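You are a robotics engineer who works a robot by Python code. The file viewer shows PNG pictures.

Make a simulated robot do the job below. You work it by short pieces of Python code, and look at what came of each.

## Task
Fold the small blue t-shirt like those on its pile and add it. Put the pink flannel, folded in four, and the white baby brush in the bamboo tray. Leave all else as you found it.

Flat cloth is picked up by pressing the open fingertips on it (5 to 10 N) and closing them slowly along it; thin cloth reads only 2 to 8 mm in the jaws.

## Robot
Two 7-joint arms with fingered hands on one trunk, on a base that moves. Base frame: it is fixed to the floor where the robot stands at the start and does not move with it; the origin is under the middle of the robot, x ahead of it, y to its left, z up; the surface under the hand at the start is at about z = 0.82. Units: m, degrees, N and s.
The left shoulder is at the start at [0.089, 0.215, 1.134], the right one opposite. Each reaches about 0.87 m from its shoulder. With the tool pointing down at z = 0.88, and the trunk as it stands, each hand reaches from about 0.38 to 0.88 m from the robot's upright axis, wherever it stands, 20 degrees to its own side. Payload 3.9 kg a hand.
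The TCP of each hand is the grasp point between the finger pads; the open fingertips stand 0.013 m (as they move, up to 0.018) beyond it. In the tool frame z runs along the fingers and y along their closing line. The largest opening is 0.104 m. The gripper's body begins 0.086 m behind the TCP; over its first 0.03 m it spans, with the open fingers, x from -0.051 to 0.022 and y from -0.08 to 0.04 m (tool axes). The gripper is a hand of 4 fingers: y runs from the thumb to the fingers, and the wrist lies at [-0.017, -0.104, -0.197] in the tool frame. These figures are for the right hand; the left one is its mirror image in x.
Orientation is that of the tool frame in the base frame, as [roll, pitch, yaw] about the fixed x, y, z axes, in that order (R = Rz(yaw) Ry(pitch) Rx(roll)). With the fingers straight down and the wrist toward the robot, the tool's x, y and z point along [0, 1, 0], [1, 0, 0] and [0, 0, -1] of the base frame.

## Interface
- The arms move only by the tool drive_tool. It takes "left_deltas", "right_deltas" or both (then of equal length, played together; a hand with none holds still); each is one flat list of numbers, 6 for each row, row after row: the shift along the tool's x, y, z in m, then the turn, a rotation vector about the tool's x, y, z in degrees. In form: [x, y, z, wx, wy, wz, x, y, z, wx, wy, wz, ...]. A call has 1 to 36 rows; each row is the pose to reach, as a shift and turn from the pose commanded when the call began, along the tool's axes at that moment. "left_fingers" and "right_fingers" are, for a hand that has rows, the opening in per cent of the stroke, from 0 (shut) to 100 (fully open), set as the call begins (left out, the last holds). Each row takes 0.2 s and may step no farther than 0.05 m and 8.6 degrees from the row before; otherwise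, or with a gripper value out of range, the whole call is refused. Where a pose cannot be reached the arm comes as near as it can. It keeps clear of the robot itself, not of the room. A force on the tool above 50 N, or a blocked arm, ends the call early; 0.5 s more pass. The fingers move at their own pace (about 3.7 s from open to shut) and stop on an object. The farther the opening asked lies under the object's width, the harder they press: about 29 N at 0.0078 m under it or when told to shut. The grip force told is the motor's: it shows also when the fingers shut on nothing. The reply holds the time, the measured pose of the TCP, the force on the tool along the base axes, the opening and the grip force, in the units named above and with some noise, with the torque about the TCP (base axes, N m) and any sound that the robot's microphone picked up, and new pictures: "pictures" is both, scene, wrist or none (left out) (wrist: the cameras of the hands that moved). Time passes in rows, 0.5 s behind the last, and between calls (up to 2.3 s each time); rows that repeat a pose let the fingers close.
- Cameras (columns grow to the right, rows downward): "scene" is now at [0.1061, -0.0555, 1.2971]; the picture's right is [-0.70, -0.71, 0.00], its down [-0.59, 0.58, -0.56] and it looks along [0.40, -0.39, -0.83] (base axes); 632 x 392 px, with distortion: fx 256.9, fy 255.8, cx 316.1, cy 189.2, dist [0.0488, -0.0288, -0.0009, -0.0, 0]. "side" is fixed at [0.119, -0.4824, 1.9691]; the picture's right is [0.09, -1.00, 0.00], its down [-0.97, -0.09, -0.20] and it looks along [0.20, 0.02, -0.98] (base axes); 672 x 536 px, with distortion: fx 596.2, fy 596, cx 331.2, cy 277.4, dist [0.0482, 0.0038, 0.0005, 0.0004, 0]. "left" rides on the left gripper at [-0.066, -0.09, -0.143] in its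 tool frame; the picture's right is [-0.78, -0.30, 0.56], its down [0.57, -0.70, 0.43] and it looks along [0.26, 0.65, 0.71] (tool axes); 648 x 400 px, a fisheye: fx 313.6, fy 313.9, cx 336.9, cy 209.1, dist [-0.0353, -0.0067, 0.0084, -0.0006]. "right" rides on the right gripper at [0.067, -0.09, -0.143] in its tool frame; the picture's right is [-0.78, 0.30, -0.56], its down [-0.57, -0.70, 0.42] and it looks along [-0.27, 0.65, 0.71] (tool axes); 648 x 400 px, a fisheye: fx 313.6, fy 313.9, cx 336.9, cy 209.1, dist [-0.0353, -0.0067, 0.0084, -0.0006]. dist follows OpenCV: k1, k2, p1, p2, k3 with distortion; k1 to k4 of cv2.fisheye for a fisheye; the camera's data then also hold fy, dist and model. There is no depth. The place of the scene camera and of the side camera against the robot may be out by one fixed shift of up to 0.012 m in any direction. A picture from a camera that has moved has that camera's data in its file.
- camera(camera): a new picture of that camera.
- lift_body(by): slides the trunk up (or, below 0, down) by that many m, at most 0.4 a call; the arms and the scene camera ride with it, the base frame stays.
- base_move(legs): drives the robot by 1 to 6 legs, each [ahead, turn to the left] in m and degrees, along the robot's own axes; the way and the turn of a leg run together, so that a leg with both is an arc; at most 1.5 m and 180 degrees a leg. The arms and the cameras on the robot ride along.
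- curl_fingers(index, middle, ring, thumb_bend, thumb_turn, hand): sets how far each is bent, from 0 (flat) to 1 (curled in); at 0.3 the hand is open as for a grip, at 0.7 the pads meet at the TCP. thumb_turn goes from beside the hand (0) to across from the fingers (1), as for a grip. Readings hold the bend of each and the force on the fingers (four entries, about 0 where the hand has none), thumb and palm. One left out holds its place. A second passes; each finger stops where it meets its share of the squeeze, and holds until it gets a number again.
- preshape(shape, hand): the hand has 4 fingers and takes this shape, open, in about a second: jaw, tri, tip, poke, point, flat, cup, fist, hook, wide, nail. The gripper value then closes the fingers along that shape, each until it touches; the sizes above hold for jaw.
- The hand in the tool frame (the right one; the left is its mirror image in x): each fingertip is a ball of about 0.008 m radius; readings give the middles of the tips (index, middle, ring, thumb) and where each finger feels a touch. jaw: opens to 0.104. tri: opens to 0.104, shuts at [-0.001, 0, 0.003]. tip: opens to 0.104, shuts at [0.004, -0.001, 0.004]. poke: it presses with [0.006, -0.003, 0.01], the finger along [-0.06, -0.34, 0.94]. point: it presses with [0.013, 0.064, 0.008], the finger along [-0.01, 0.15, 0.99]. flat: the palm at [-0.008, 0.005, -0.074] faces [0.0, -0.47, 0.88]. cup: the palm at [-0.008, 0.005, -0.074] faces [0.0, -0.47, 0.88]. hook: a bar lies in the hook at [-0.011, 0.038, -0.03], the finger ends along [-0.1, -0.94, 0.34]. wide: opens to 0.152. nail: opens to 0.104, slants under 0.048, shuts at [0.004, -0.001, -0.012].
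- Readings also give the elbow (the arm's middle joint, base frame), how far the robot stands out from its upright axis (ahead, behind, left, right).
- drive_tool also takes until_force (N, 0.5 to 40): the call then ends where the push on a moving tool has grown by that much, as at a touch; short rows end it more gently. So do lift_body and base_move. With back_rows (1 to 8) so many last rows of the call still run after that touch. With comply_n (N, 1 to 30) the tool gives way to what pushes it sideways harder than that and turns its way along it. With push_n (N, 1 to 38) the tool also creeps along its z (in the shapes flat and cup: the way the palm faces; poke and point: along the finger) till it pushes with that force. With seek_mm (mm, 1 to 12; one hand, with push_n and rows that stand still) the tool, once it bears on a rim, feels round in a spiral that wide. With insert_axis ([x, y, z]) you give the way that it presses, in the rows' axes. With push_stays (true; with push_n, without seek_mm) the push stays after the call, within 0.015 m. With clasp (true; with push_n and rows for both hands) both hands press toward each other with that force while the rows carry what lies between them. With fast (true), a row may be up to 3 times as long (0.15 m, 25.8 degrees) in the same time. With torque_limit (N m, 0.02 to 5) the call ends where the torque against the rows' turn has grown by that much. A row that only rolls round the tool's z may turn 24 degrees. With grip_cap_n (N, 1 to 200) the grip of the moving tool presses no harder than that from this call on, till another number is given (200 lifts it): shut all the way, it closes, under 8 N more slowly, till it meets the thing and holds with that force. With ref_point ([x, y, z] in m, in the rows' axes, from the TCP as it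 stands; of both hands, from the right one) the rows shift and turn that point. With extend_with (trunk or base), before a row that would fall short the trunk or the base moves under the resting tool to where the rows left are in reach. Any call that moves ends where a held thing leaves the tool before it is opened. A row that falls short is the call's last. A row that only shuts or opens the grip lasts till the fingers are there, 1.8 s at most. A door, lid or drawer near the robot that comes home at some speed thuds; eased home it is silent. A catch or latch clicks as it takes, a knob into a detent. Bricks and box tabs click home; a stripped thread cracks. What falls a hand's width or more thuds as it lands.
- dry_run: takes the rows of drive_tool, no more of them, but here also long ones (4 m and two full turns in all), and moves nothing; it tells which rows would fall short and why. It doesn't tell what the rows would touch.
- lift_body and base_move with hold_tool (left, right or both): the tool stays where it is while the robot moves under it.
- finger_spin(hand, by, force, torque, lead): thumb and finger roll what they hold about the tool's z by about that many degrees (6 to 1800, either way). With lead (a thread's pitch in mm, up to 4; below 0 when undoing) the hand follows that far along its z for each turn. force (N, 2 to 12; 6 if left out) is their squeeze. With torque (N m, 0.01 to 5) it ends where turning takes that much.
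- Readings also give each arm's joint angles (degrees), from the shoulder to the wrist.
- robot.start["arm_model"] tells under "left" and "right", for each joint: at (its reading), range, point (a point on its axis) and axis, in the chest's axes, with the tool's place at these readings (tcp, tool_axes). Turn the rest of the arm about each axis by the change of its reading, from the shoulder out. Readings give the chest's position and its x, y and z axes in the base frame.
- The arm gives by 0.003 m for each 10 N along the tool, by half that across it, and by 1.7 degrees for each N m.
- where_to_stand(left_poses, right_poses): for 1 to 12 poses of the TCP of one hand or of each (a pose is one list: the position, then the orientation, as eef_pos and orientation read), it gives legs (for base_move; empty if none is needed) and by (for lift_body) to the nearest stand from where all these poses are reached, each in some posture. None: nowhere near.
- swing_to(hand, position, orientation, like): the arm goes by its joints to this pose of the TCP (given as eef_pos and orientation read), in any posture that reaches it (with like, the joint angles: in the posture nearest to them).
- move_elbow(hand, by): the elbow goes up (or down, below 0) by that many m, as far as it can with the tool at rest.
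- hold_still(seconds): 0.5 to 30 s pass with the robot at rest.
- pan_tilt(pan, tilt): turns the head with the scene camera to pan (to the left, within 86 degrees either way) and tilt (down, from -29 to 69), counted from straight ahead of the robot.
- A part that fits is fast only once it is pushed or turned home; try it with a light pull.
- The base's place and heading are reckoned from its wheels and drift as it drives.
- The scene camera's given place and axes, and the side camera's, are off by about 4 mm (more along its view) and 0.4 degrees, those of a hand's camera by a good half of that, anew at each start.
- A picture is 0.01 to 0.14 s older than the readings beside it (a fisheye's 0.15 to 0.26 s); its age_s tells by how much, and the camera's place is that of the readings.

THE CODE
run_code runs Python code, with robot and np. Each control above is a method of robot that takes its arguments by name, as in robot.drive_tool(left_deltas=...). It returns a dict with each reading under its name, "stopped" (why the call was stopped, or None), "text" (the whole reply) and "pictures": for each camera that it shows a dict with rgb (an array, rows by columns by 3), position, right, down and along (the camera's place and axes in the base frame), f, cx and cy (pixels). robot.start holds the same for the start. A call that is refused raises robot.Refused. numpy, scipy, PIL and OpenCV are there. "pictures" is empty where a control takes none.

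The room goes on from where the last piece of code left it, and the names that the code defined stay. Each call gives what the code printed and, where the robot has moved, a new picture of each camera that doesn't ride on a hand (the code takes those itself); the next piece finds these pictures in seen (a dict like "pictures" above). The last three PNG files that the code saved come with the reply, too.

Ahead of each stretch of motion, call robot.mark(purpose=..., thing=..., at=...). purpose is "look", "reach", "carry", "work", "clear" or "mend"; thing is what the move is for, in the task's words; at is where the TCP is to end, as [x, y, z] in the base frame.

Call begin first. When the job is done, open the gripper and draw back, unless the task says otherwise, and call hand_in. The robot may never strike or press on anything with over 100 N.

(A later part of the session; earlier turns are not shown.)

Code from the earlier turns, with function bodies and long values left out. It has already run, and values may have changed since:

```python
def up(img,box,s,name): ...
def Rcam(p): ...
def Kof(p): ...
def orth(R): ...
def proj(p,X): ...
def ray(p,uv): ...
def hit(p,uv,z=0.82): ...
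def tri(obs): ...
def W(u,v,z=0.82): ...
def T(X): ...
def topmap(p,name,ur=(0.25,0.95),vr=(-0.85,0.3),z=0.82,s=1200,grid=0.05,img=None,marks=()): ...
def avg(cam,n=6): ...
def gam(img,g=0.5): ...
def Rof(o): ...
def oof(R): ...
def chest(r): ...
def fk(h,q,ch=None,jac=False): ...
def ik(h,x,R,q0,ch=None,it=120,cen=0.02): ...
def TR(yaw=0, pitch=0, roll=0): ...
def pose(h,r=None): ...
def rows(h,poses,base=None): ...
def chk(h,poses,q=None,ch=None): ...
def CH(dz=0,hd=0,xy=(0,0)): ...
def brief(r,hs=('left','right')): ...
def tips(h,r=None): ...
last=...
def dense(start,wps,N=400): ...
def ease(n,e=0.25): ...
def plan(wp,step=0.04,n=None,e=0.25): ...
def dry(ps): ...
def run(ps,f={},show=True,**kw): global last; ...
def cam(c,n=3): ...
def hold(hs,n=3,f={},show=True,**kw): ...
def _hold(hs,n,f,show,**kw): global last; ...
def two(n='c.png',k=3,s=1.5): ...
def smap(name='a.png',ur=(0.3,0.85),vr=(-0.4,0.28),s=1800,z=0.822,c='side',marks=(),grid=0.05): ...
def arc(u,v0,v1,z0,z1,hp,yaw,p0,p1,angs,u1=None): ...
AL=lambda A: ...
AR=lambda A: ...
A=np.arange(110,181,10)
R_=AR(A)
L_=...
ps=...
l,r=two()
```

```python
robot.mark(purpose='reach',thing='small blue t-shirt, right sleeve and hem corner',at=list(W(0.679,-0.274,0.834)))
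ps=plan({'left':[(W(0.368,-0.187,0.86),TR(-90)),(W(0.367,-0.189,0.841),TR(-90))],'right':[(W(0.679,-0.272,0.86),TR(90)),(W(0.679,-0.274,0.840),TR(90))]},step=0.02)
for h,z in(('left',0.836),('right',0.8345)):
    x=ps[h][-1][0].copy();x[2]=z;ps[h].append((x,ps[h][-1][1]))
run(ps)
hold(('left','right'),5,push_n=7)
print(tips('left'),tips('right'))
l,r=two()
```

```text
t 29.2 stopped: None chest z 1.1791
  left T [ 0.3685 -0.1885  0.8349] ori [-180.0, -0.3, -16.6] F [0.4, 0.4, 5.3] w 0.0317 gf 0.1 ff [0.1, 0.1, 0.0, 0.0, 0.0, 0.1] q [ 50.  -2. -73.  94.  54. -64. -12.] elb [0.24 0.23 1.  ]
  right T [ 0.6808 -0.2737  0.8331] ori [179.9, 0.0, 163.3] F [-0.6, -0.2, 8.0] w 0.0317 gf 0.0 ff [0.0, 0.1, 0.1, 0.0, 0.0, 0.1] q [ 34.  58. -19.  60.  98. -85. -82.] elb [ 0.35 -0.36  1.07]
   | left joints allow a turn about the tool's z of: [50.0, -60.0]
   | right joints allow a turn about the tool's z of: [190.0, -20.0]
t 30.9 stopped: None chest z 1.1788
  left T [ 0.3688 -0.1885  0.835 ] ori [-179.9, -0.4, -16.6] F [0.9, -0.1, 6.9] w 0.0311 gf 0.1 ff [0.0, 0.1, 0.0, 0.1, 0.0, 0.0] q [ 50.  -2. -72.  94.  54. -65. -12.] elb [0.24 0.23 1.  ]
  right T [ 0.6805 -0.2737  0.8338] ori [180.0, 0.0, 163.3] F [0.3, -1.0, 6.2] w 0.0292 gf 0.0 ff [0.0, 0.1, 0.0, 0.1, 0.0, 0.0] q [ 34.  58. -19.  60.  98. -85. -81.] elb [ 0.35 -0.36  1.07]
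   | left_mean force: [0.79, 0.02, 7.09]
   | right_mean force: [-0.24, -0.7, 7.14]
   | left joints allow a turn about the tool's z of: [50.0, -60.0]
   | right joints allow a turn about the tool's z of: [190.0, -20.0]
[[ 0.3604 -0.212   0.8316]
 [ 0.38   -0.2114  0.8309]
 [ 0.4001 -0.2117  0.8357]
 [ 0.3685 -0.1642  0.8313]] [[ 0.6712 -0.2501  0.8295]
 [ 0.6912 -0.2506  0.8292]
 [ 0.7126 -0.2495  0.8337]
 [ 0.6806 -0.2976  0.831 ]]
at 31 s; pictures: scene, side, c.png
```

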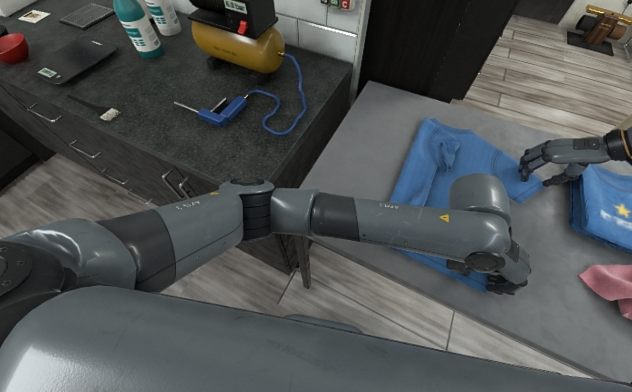

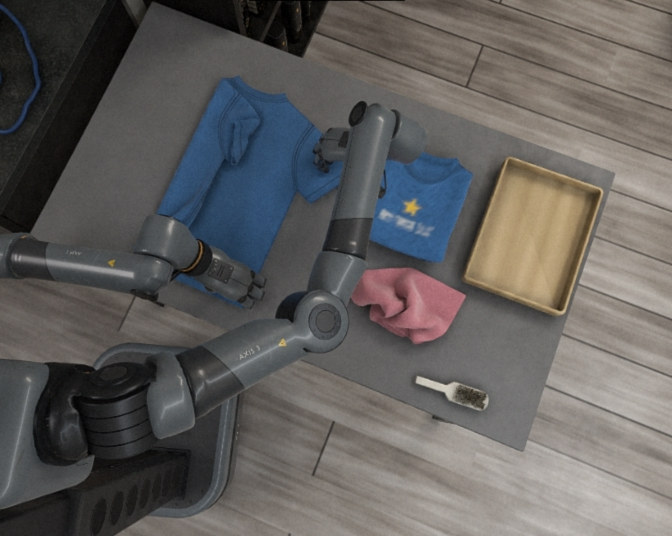

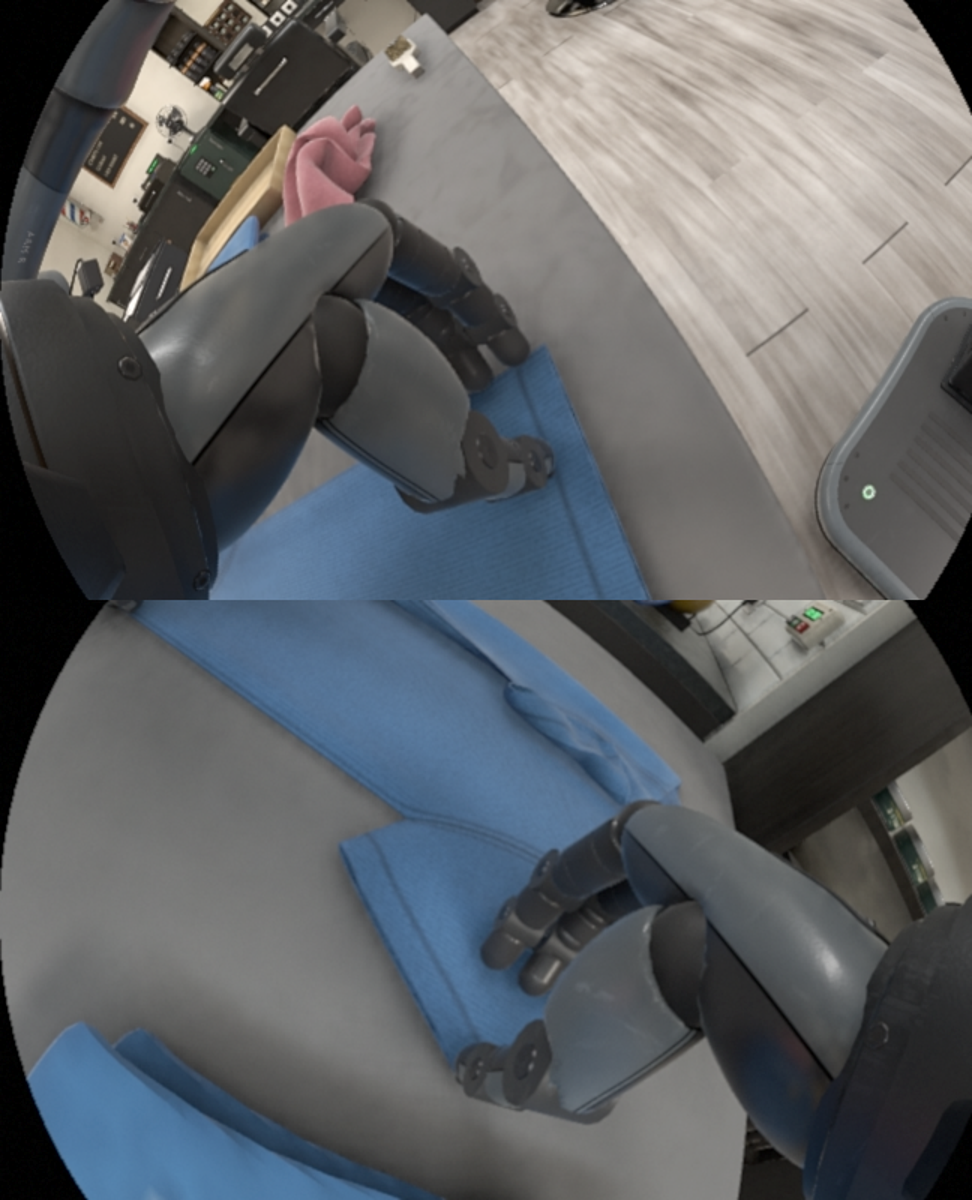

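```python
robot.mark(purpose='work',thing='small blue t-shirt, pinch its right side',at=list(pose('right')[0]))
hold(('left','right'),6,{'left':0,'right':0},push_n=7)
for h in('left','right'): print(last[h+'_fingertips'])
smap('a.png',ur=(0.3,0.85),vr=(-0.35,0.15),s=2200)
l,r=two()
up(np.hstack([l['rgb'][180:380,250:450],r['rgb'][180:380,230:430]]),(0,0,400,200),3.5,'b.png')
```

```text
t 33.9 stopped: None chest z 1.1789
  left T [ 0.3681 -0.1887  0.8353] ori [179.8, -0.4, -16.6] F [0.7, -0.6, 6.7] w 0.0 gf 28.9 ff [0.0, 0.0, 0.1, 0.0, 0.1, 0.0] q [ 50.  -2. -72.  94.  54. -64. -12.] elb [0.24 0.23 0.99]
  right T [ 0.6804 -0.2738  0.8327] ori [-180.0, 0.0, 163.4] F [-1.4, 0.1, 7.4] w 0.0 gf 29.1 ff [0.0, 0.0, 0.0, 0.0, 0.1, 0.1] q [ 34.  58. -19.  59.  98. -85. -82.] elb [ 0.35 -0.36  1.07]
   | left_mean force: [0.71, -0.36, 6.68]
   | right_mean force: [-1.1, -0.03, 6.9]
   | left joints allow a turn about the tool's z of: [50.0, -60.0]
   | right joints allow a turn about the tool's z of: [190.0, -20.0]
[[-0.0072, 0.0031, 0.0034], [0.0116, 0.0028, 0.0041], [0.0291, 0.0008, 0.0011], [0.0, -0.0101, 0.0029]]
[[0.0072, -0.0001, 0.003], [-0.0113, -0.0005, 0.0024], [-0.0296, -0.0002, 0.0002], [-0.0007, -0.0109, 0.0019]]
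at 34 s; pictures: scene, side, a.png, c.png, b.png
```

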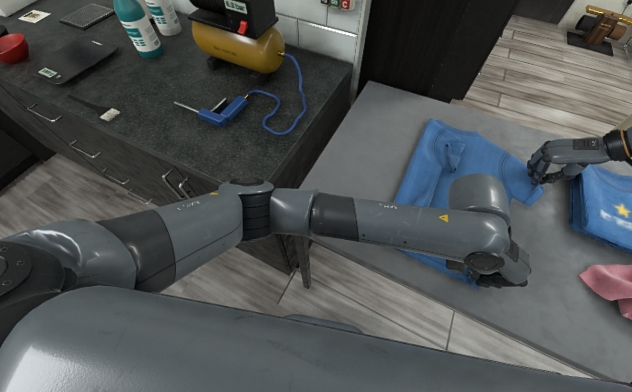

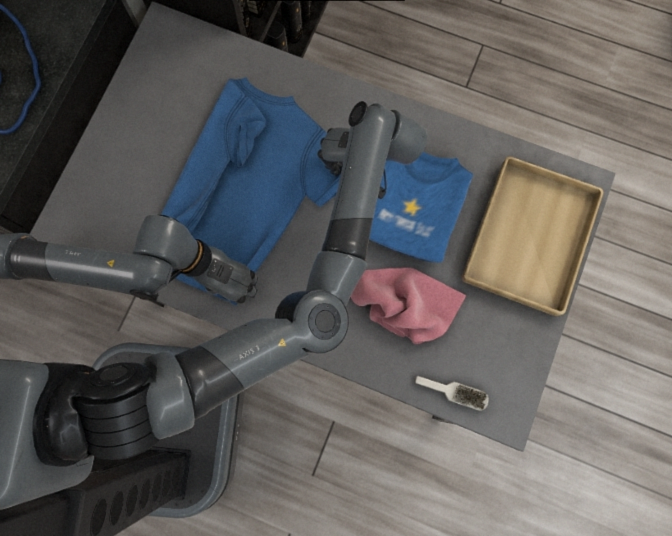

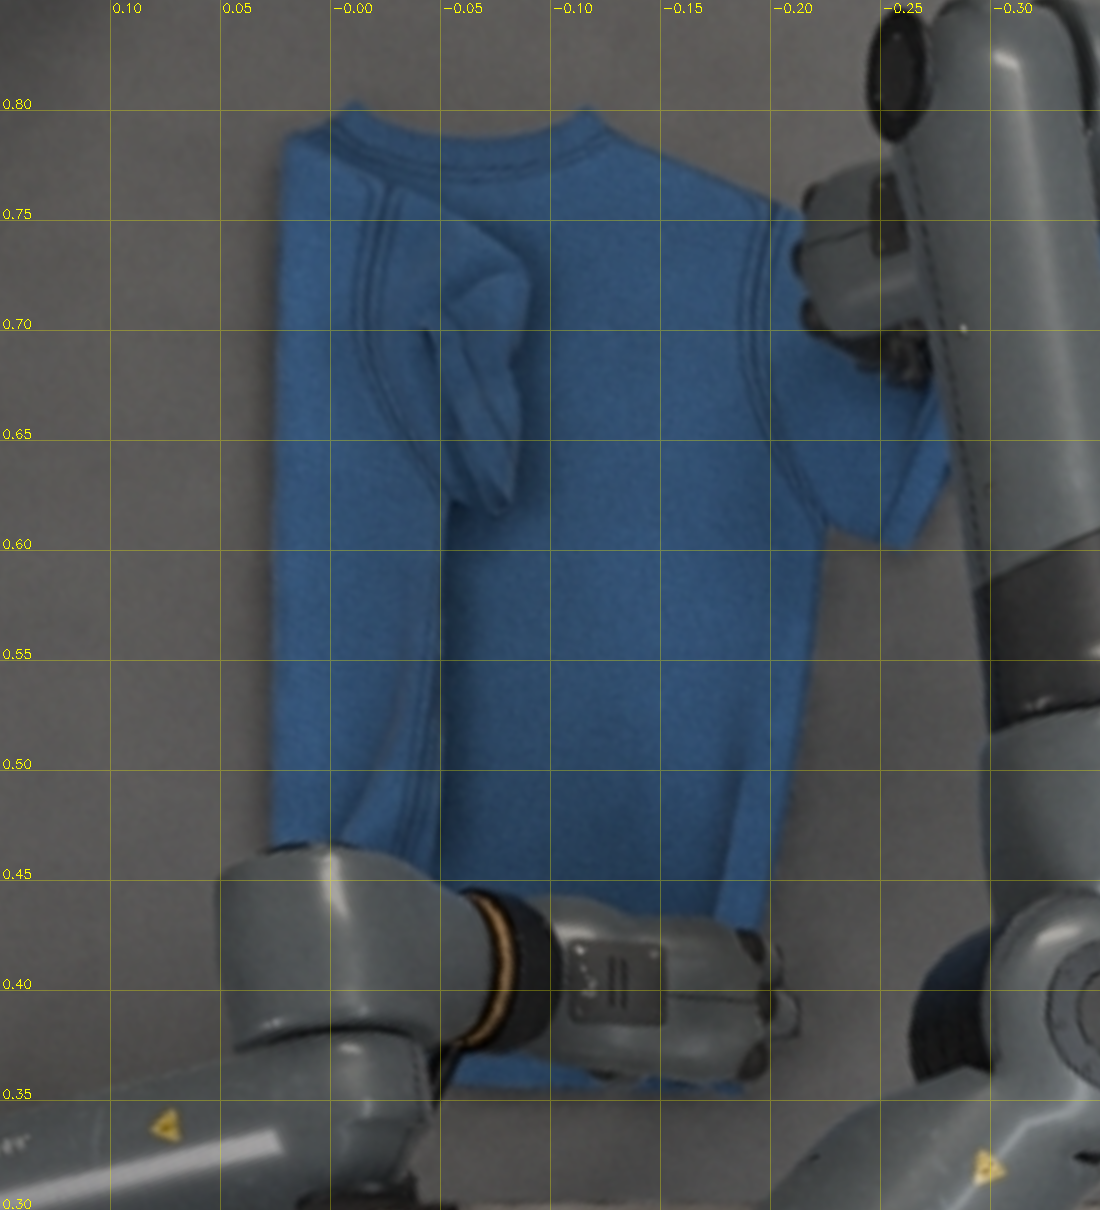

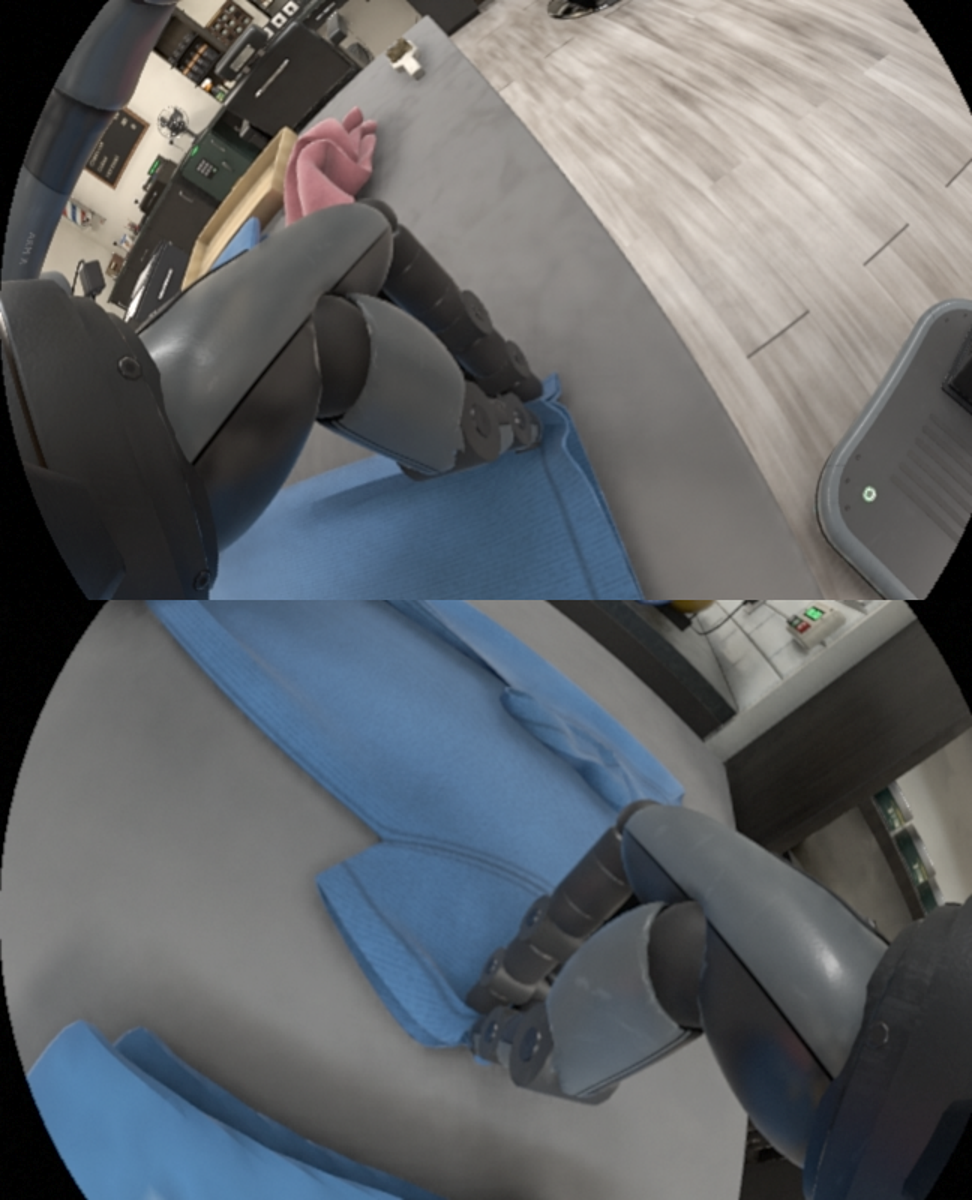

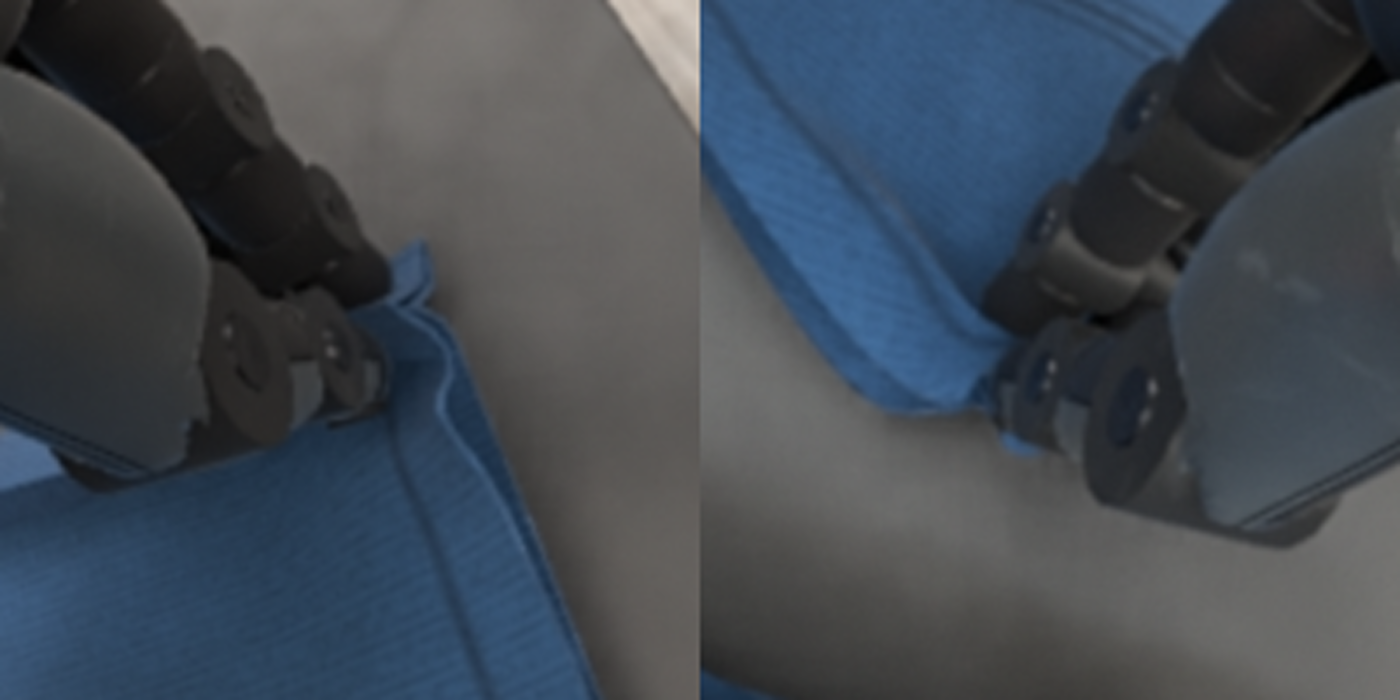

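```python
cmd={}
AL=lambda A:arc(0.368,-0.1887,-0.115,0.836,0.843,0.036,-90,0,20,A)
AR=lambda A:arc(0.6795,-0.274,-0.047,0.834,0.85,0.092,90,0,-20,A)
A=np.arange(10,121,10)
ps={'left':AL(A),'right':AR(A)}
ok=dry({'left':AL(np.arange(10,181,10)),'right':AR(np.arange(10,181,10))})
robot.mark(purpose='work',thing='small blue t-shirt, fold the right side in',at=list(AR([180])[0][0]))
if ok: run(ps)
l,r=two()
up(gam(l['rgb'],0.8),(230,160,480,380),5,'a.png')
smap('b.png',ur=(0.3,0.85),vr=(-0.35,0.15),s=2200)
```

```text
dry: every row is in reach
t 36.9 stopped: None chest z 1.1792
  left T [ 0.3685 -0.1351  0.8682] ori [166.8, 0.3, -16.7] F [0.1, 0.3, 0.5] w 0.0 gf 29.1 ff [0.1, 0.1, 0.0, 0.0, 0.0, 0.0] q [ 41.  13. -65. 110.  61. -60. -20.] elb [0.2  0.31 0.97]
  right T [ 0.6799 -0.1093  0.9203] ori [-166.9, -0.2, 163.3] F [0.3, -0.3, 0.2] w 0.0 gf 29.1 ff [0.0, 0.0, 0.0, 0.0, 0.1, 0.0] q [ 46.  54. -30.  82.  84. -87. -48.] elb [ 0.38 -0.32  1.09]
   | left joints allow a turn about the tool's z of: [120.0, -80.0]
   | right joints allow a turn about the tool's z of: [210.0, -60.0]
at 38 s; pictures: scene, side, c.png, a.png, b.png
```

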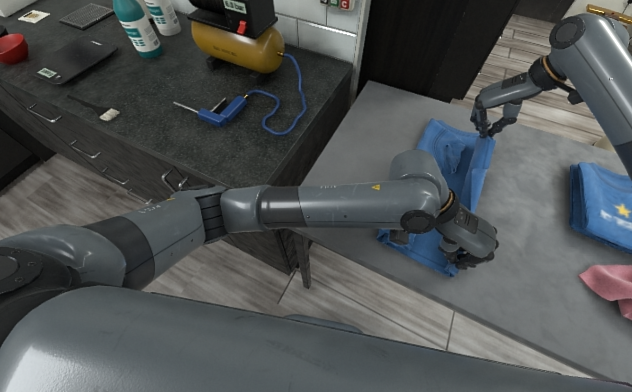

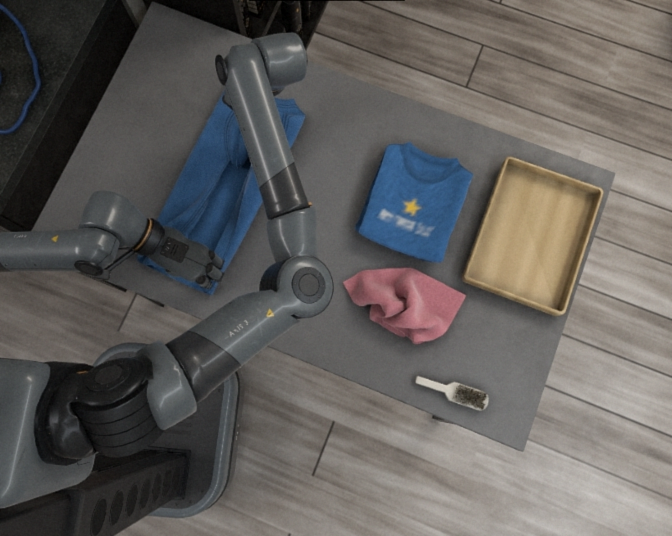

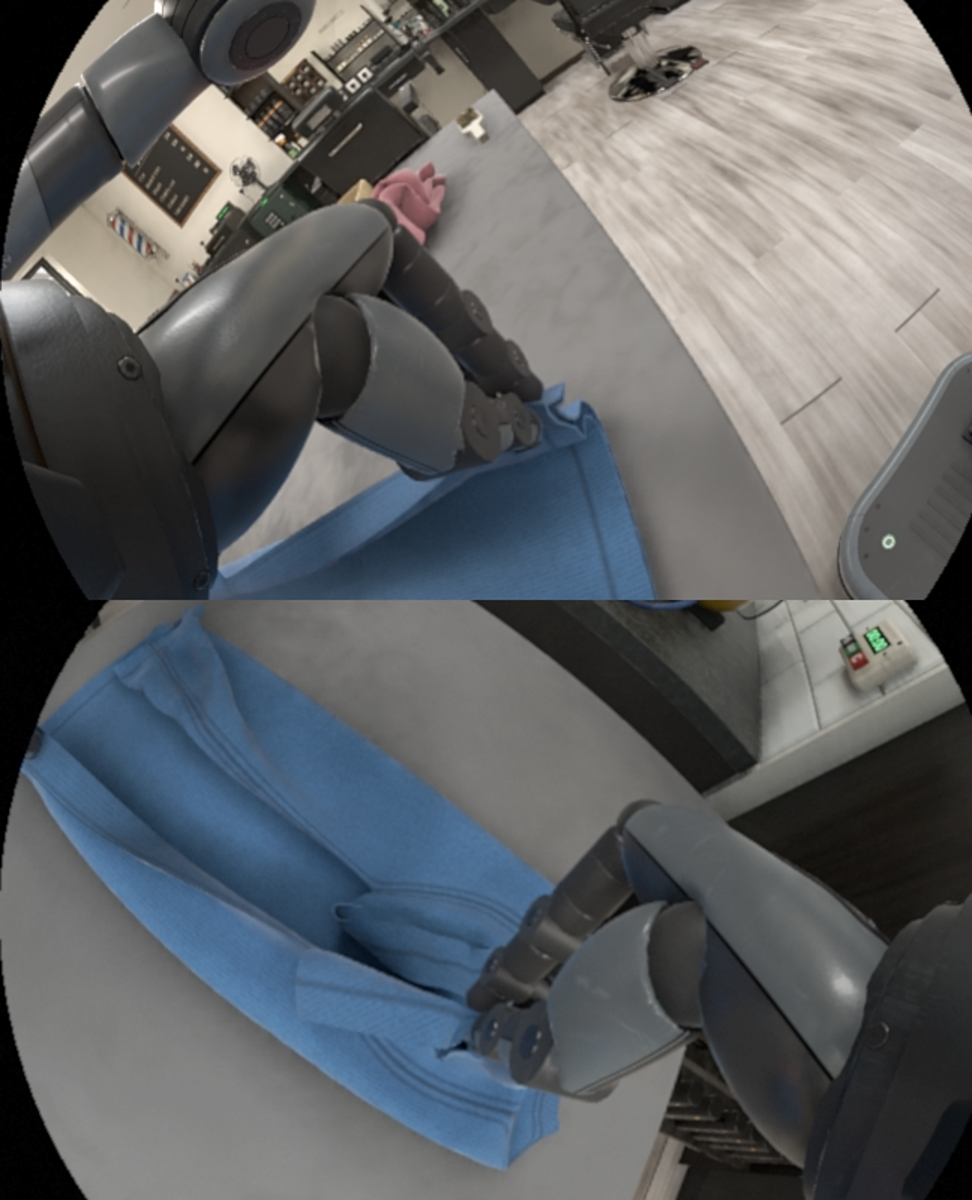

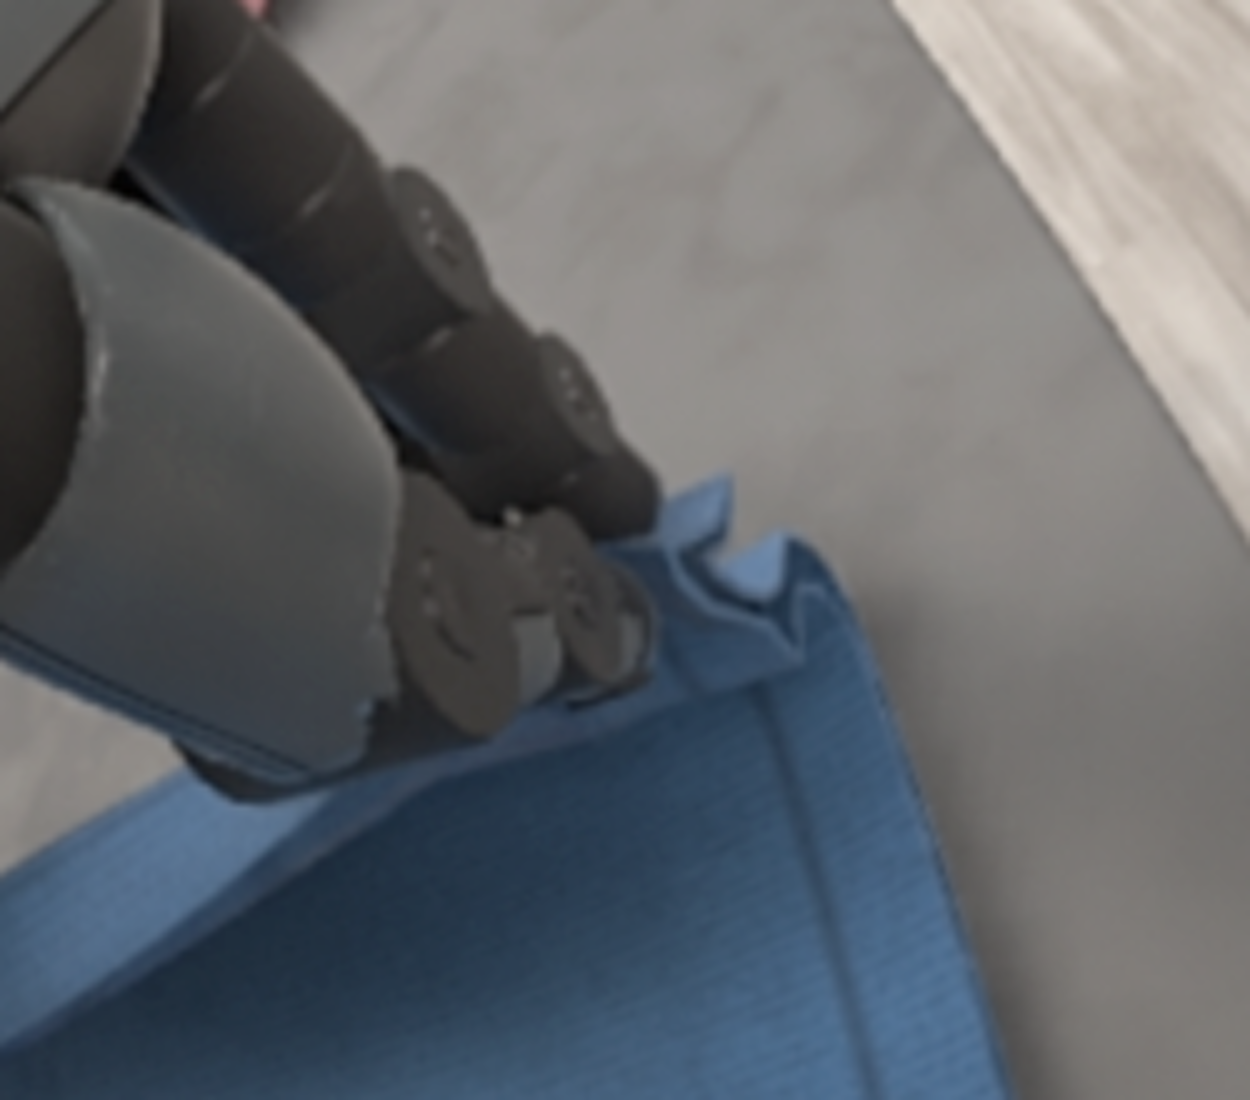

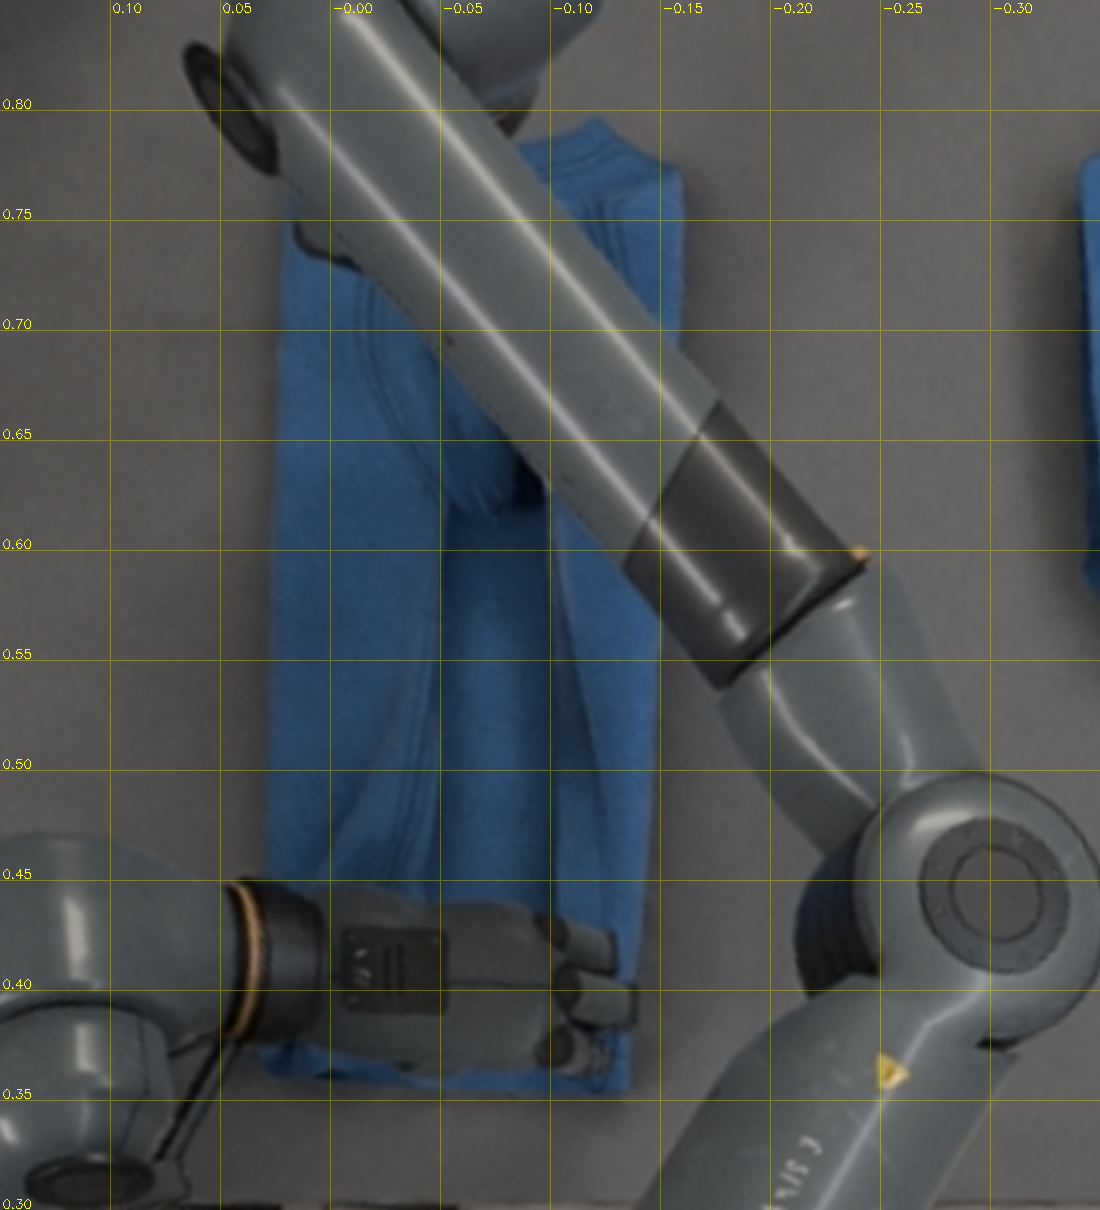

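```python
A=np.arange(130,181,10)
AL=lambda A:arc(0.368,-0.1887,-0.119,0.836,0.843,0.036,-90,0,20,A)
AR=lambda A:arc(0.6795,-0.274,-0.044,0.834,0.851,0.092,90,0,-20,A)
run({'left':AL(A),'right':AR(A)})
l,r=two()
smap('b.png',ur=(0.3,0.85),vr=(-0.35,0.15),s=2200)
```

```text
t 39.2 stopped: None chest z 1.179
  left T [ 0.3685 -0.119   0.8415] ori [160.2, 0.2, -16.7] F [0.4, -0.6, 3.8] w 0.0 gf 28.9 ff [0.0, 0.0, 0.0, 0.0, 0.0, 0.1] q [ 36.  17. -64. 110.  67. -53. -31.] elb [0.17 0.33 0.96]
  right T [ 0.6801 -0.0445  0.8476] ori [-160.3, 0.0, 163.2] F [0.7, -0.9, 0.6] w 0.0 gf 28.6 ff [0.0, 0.1, 0.0, 0.1, 0.1, 0.1] q [ 50.  43. -42.  74.  74. -82. -44.] elb [ 0.4  -0.27  1.07]
   | left joints allow a turn about the tool's z of: [180.0, -80.0]
   | right joints allow a turn about the tool's z of: [150.0, -40.0]
at 39 s; pictures: scene, side, c.png, b.png
```

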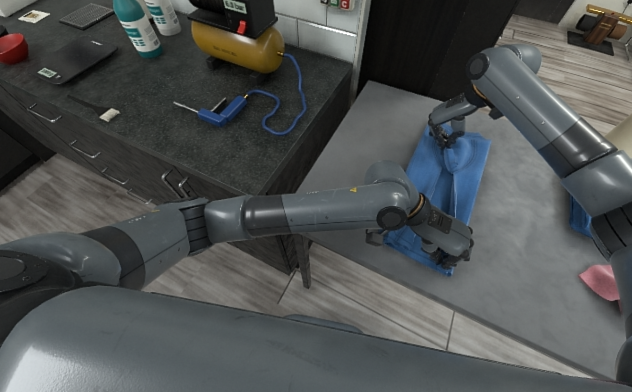

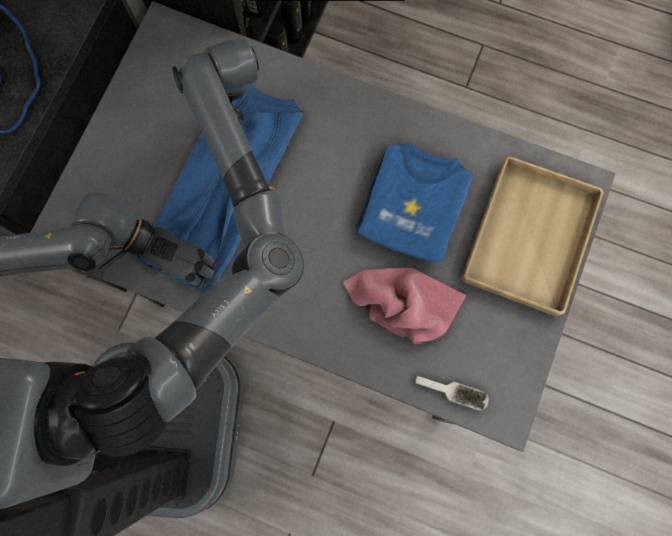

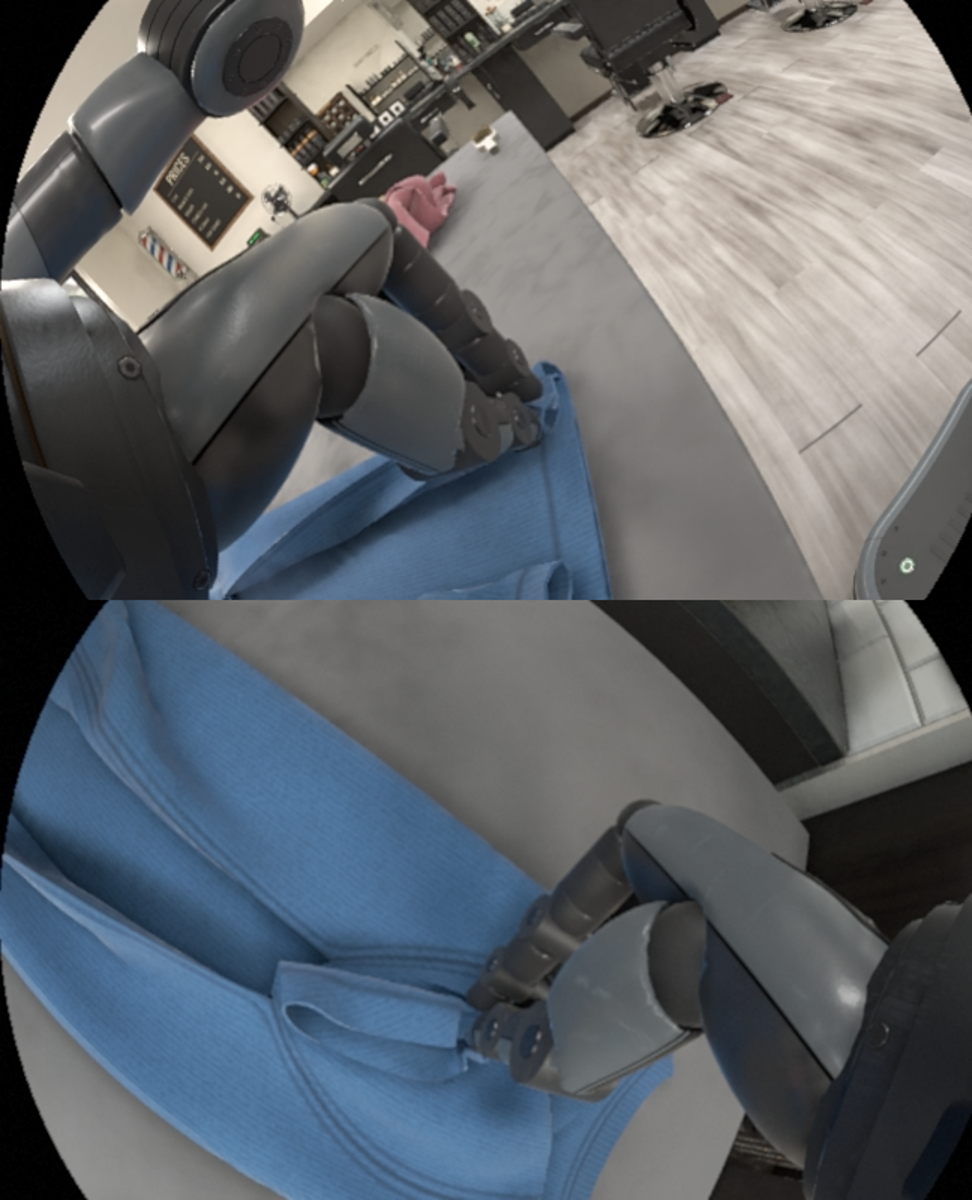

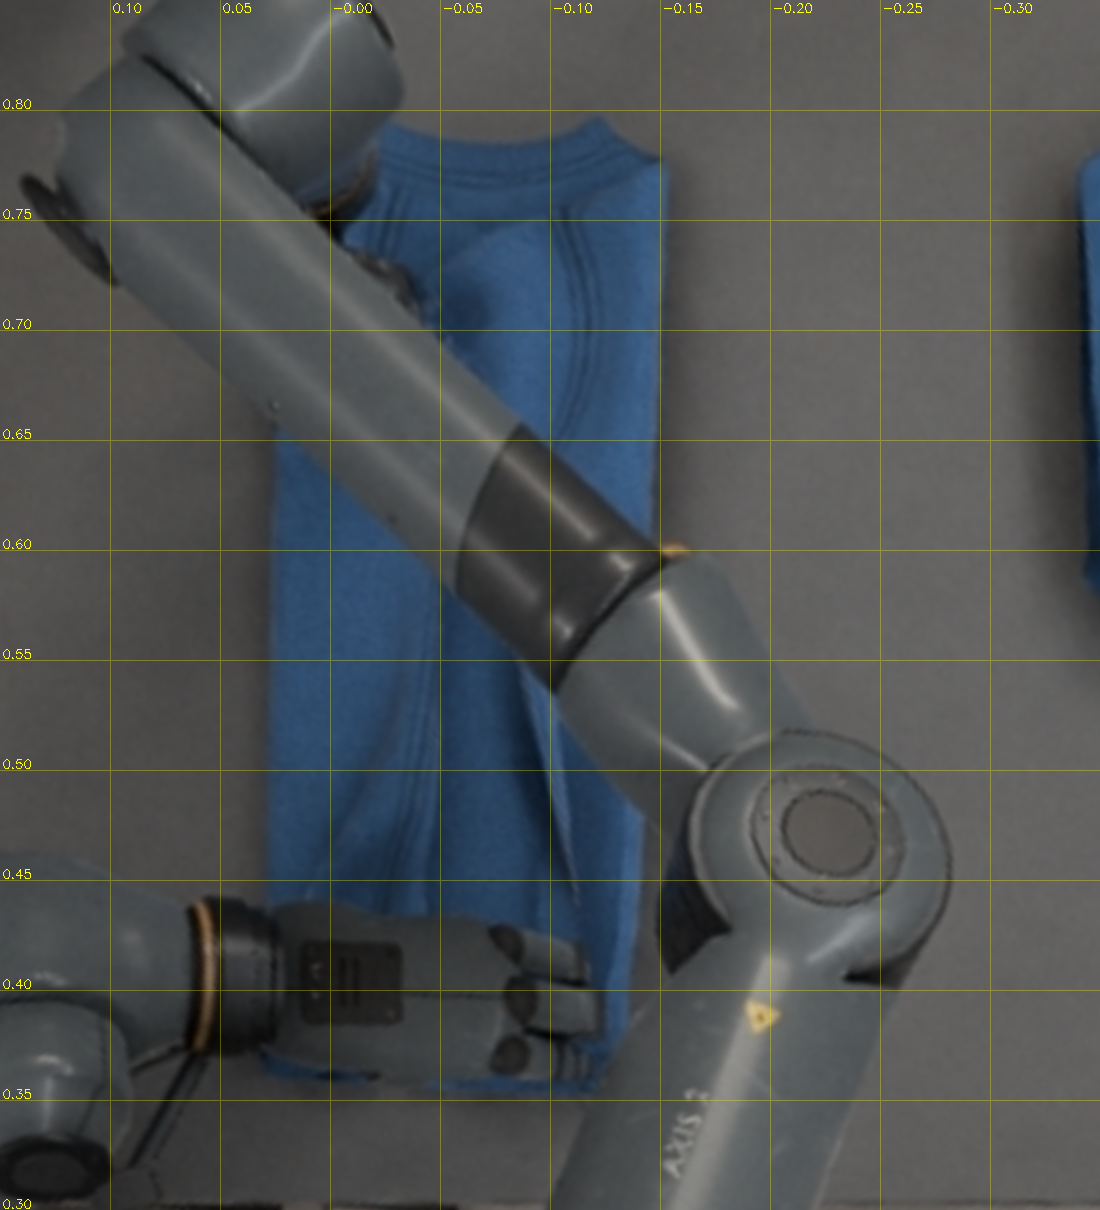

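```python
robot.mark(purpose='clear',thing='small blue t-shirt, right side',at=list(W(0.66,-0.05,0.91)))
hold(('left','right'),2,{'left':20,'right':22},show=False)
ps=plan({'left':[(W(0.368,-0.112,0.862),TR(-90,18)),(W(0.37,-0.07,0.90),TR(-75,8))],
 'right':[(W(0.68,-0.038,0.872),TR(90,-18)),(W(0.67,-0.05,0.915),TR(80,-5))]},step=0.03)
if dry(ps): run(ps)
l,r=two()
s=cam('scene',6);up(gam(s['rgb'],0.8),(350,100,520,290),6,'b.png')
```

```text
dry: every row is in reach
t 43.1 stopped: None chest z 1.1787
  left T [ 0.3711 -0.0696  0.8971] ori [172.3, 0.6, -1.5] F [0.4, 0.0, 0.3] w 0.0193 gf 0.1 ff [0.0, 0.1, 0.0, 0.1, 0.0, 0.0] q [ 38.  21. -62. 123.  49. -67.  -1.] elb [0.18 0.35 0.97]
  right T [ 0.6707 -0.0506  0.911 ] ori [-175.1, -0.2, 153.3] F [0.3, 0.0, -0.1] w 0.0221 gf 0.0 ff [0.1, 0.0, 0.0, 0.1, 0.1, 0.0] q [ 41.  51. -28.  89.  81. -77. -34.] elb [ 0.37 -0.32  1.07]
   | left joints allow a turn about the tool's z of: [190.0, -80.0]
   | right joints allow a turn about the tool's z of: [130.0, -70.0]
at 43 s; pictures: scene, side, c.png, b.png
```

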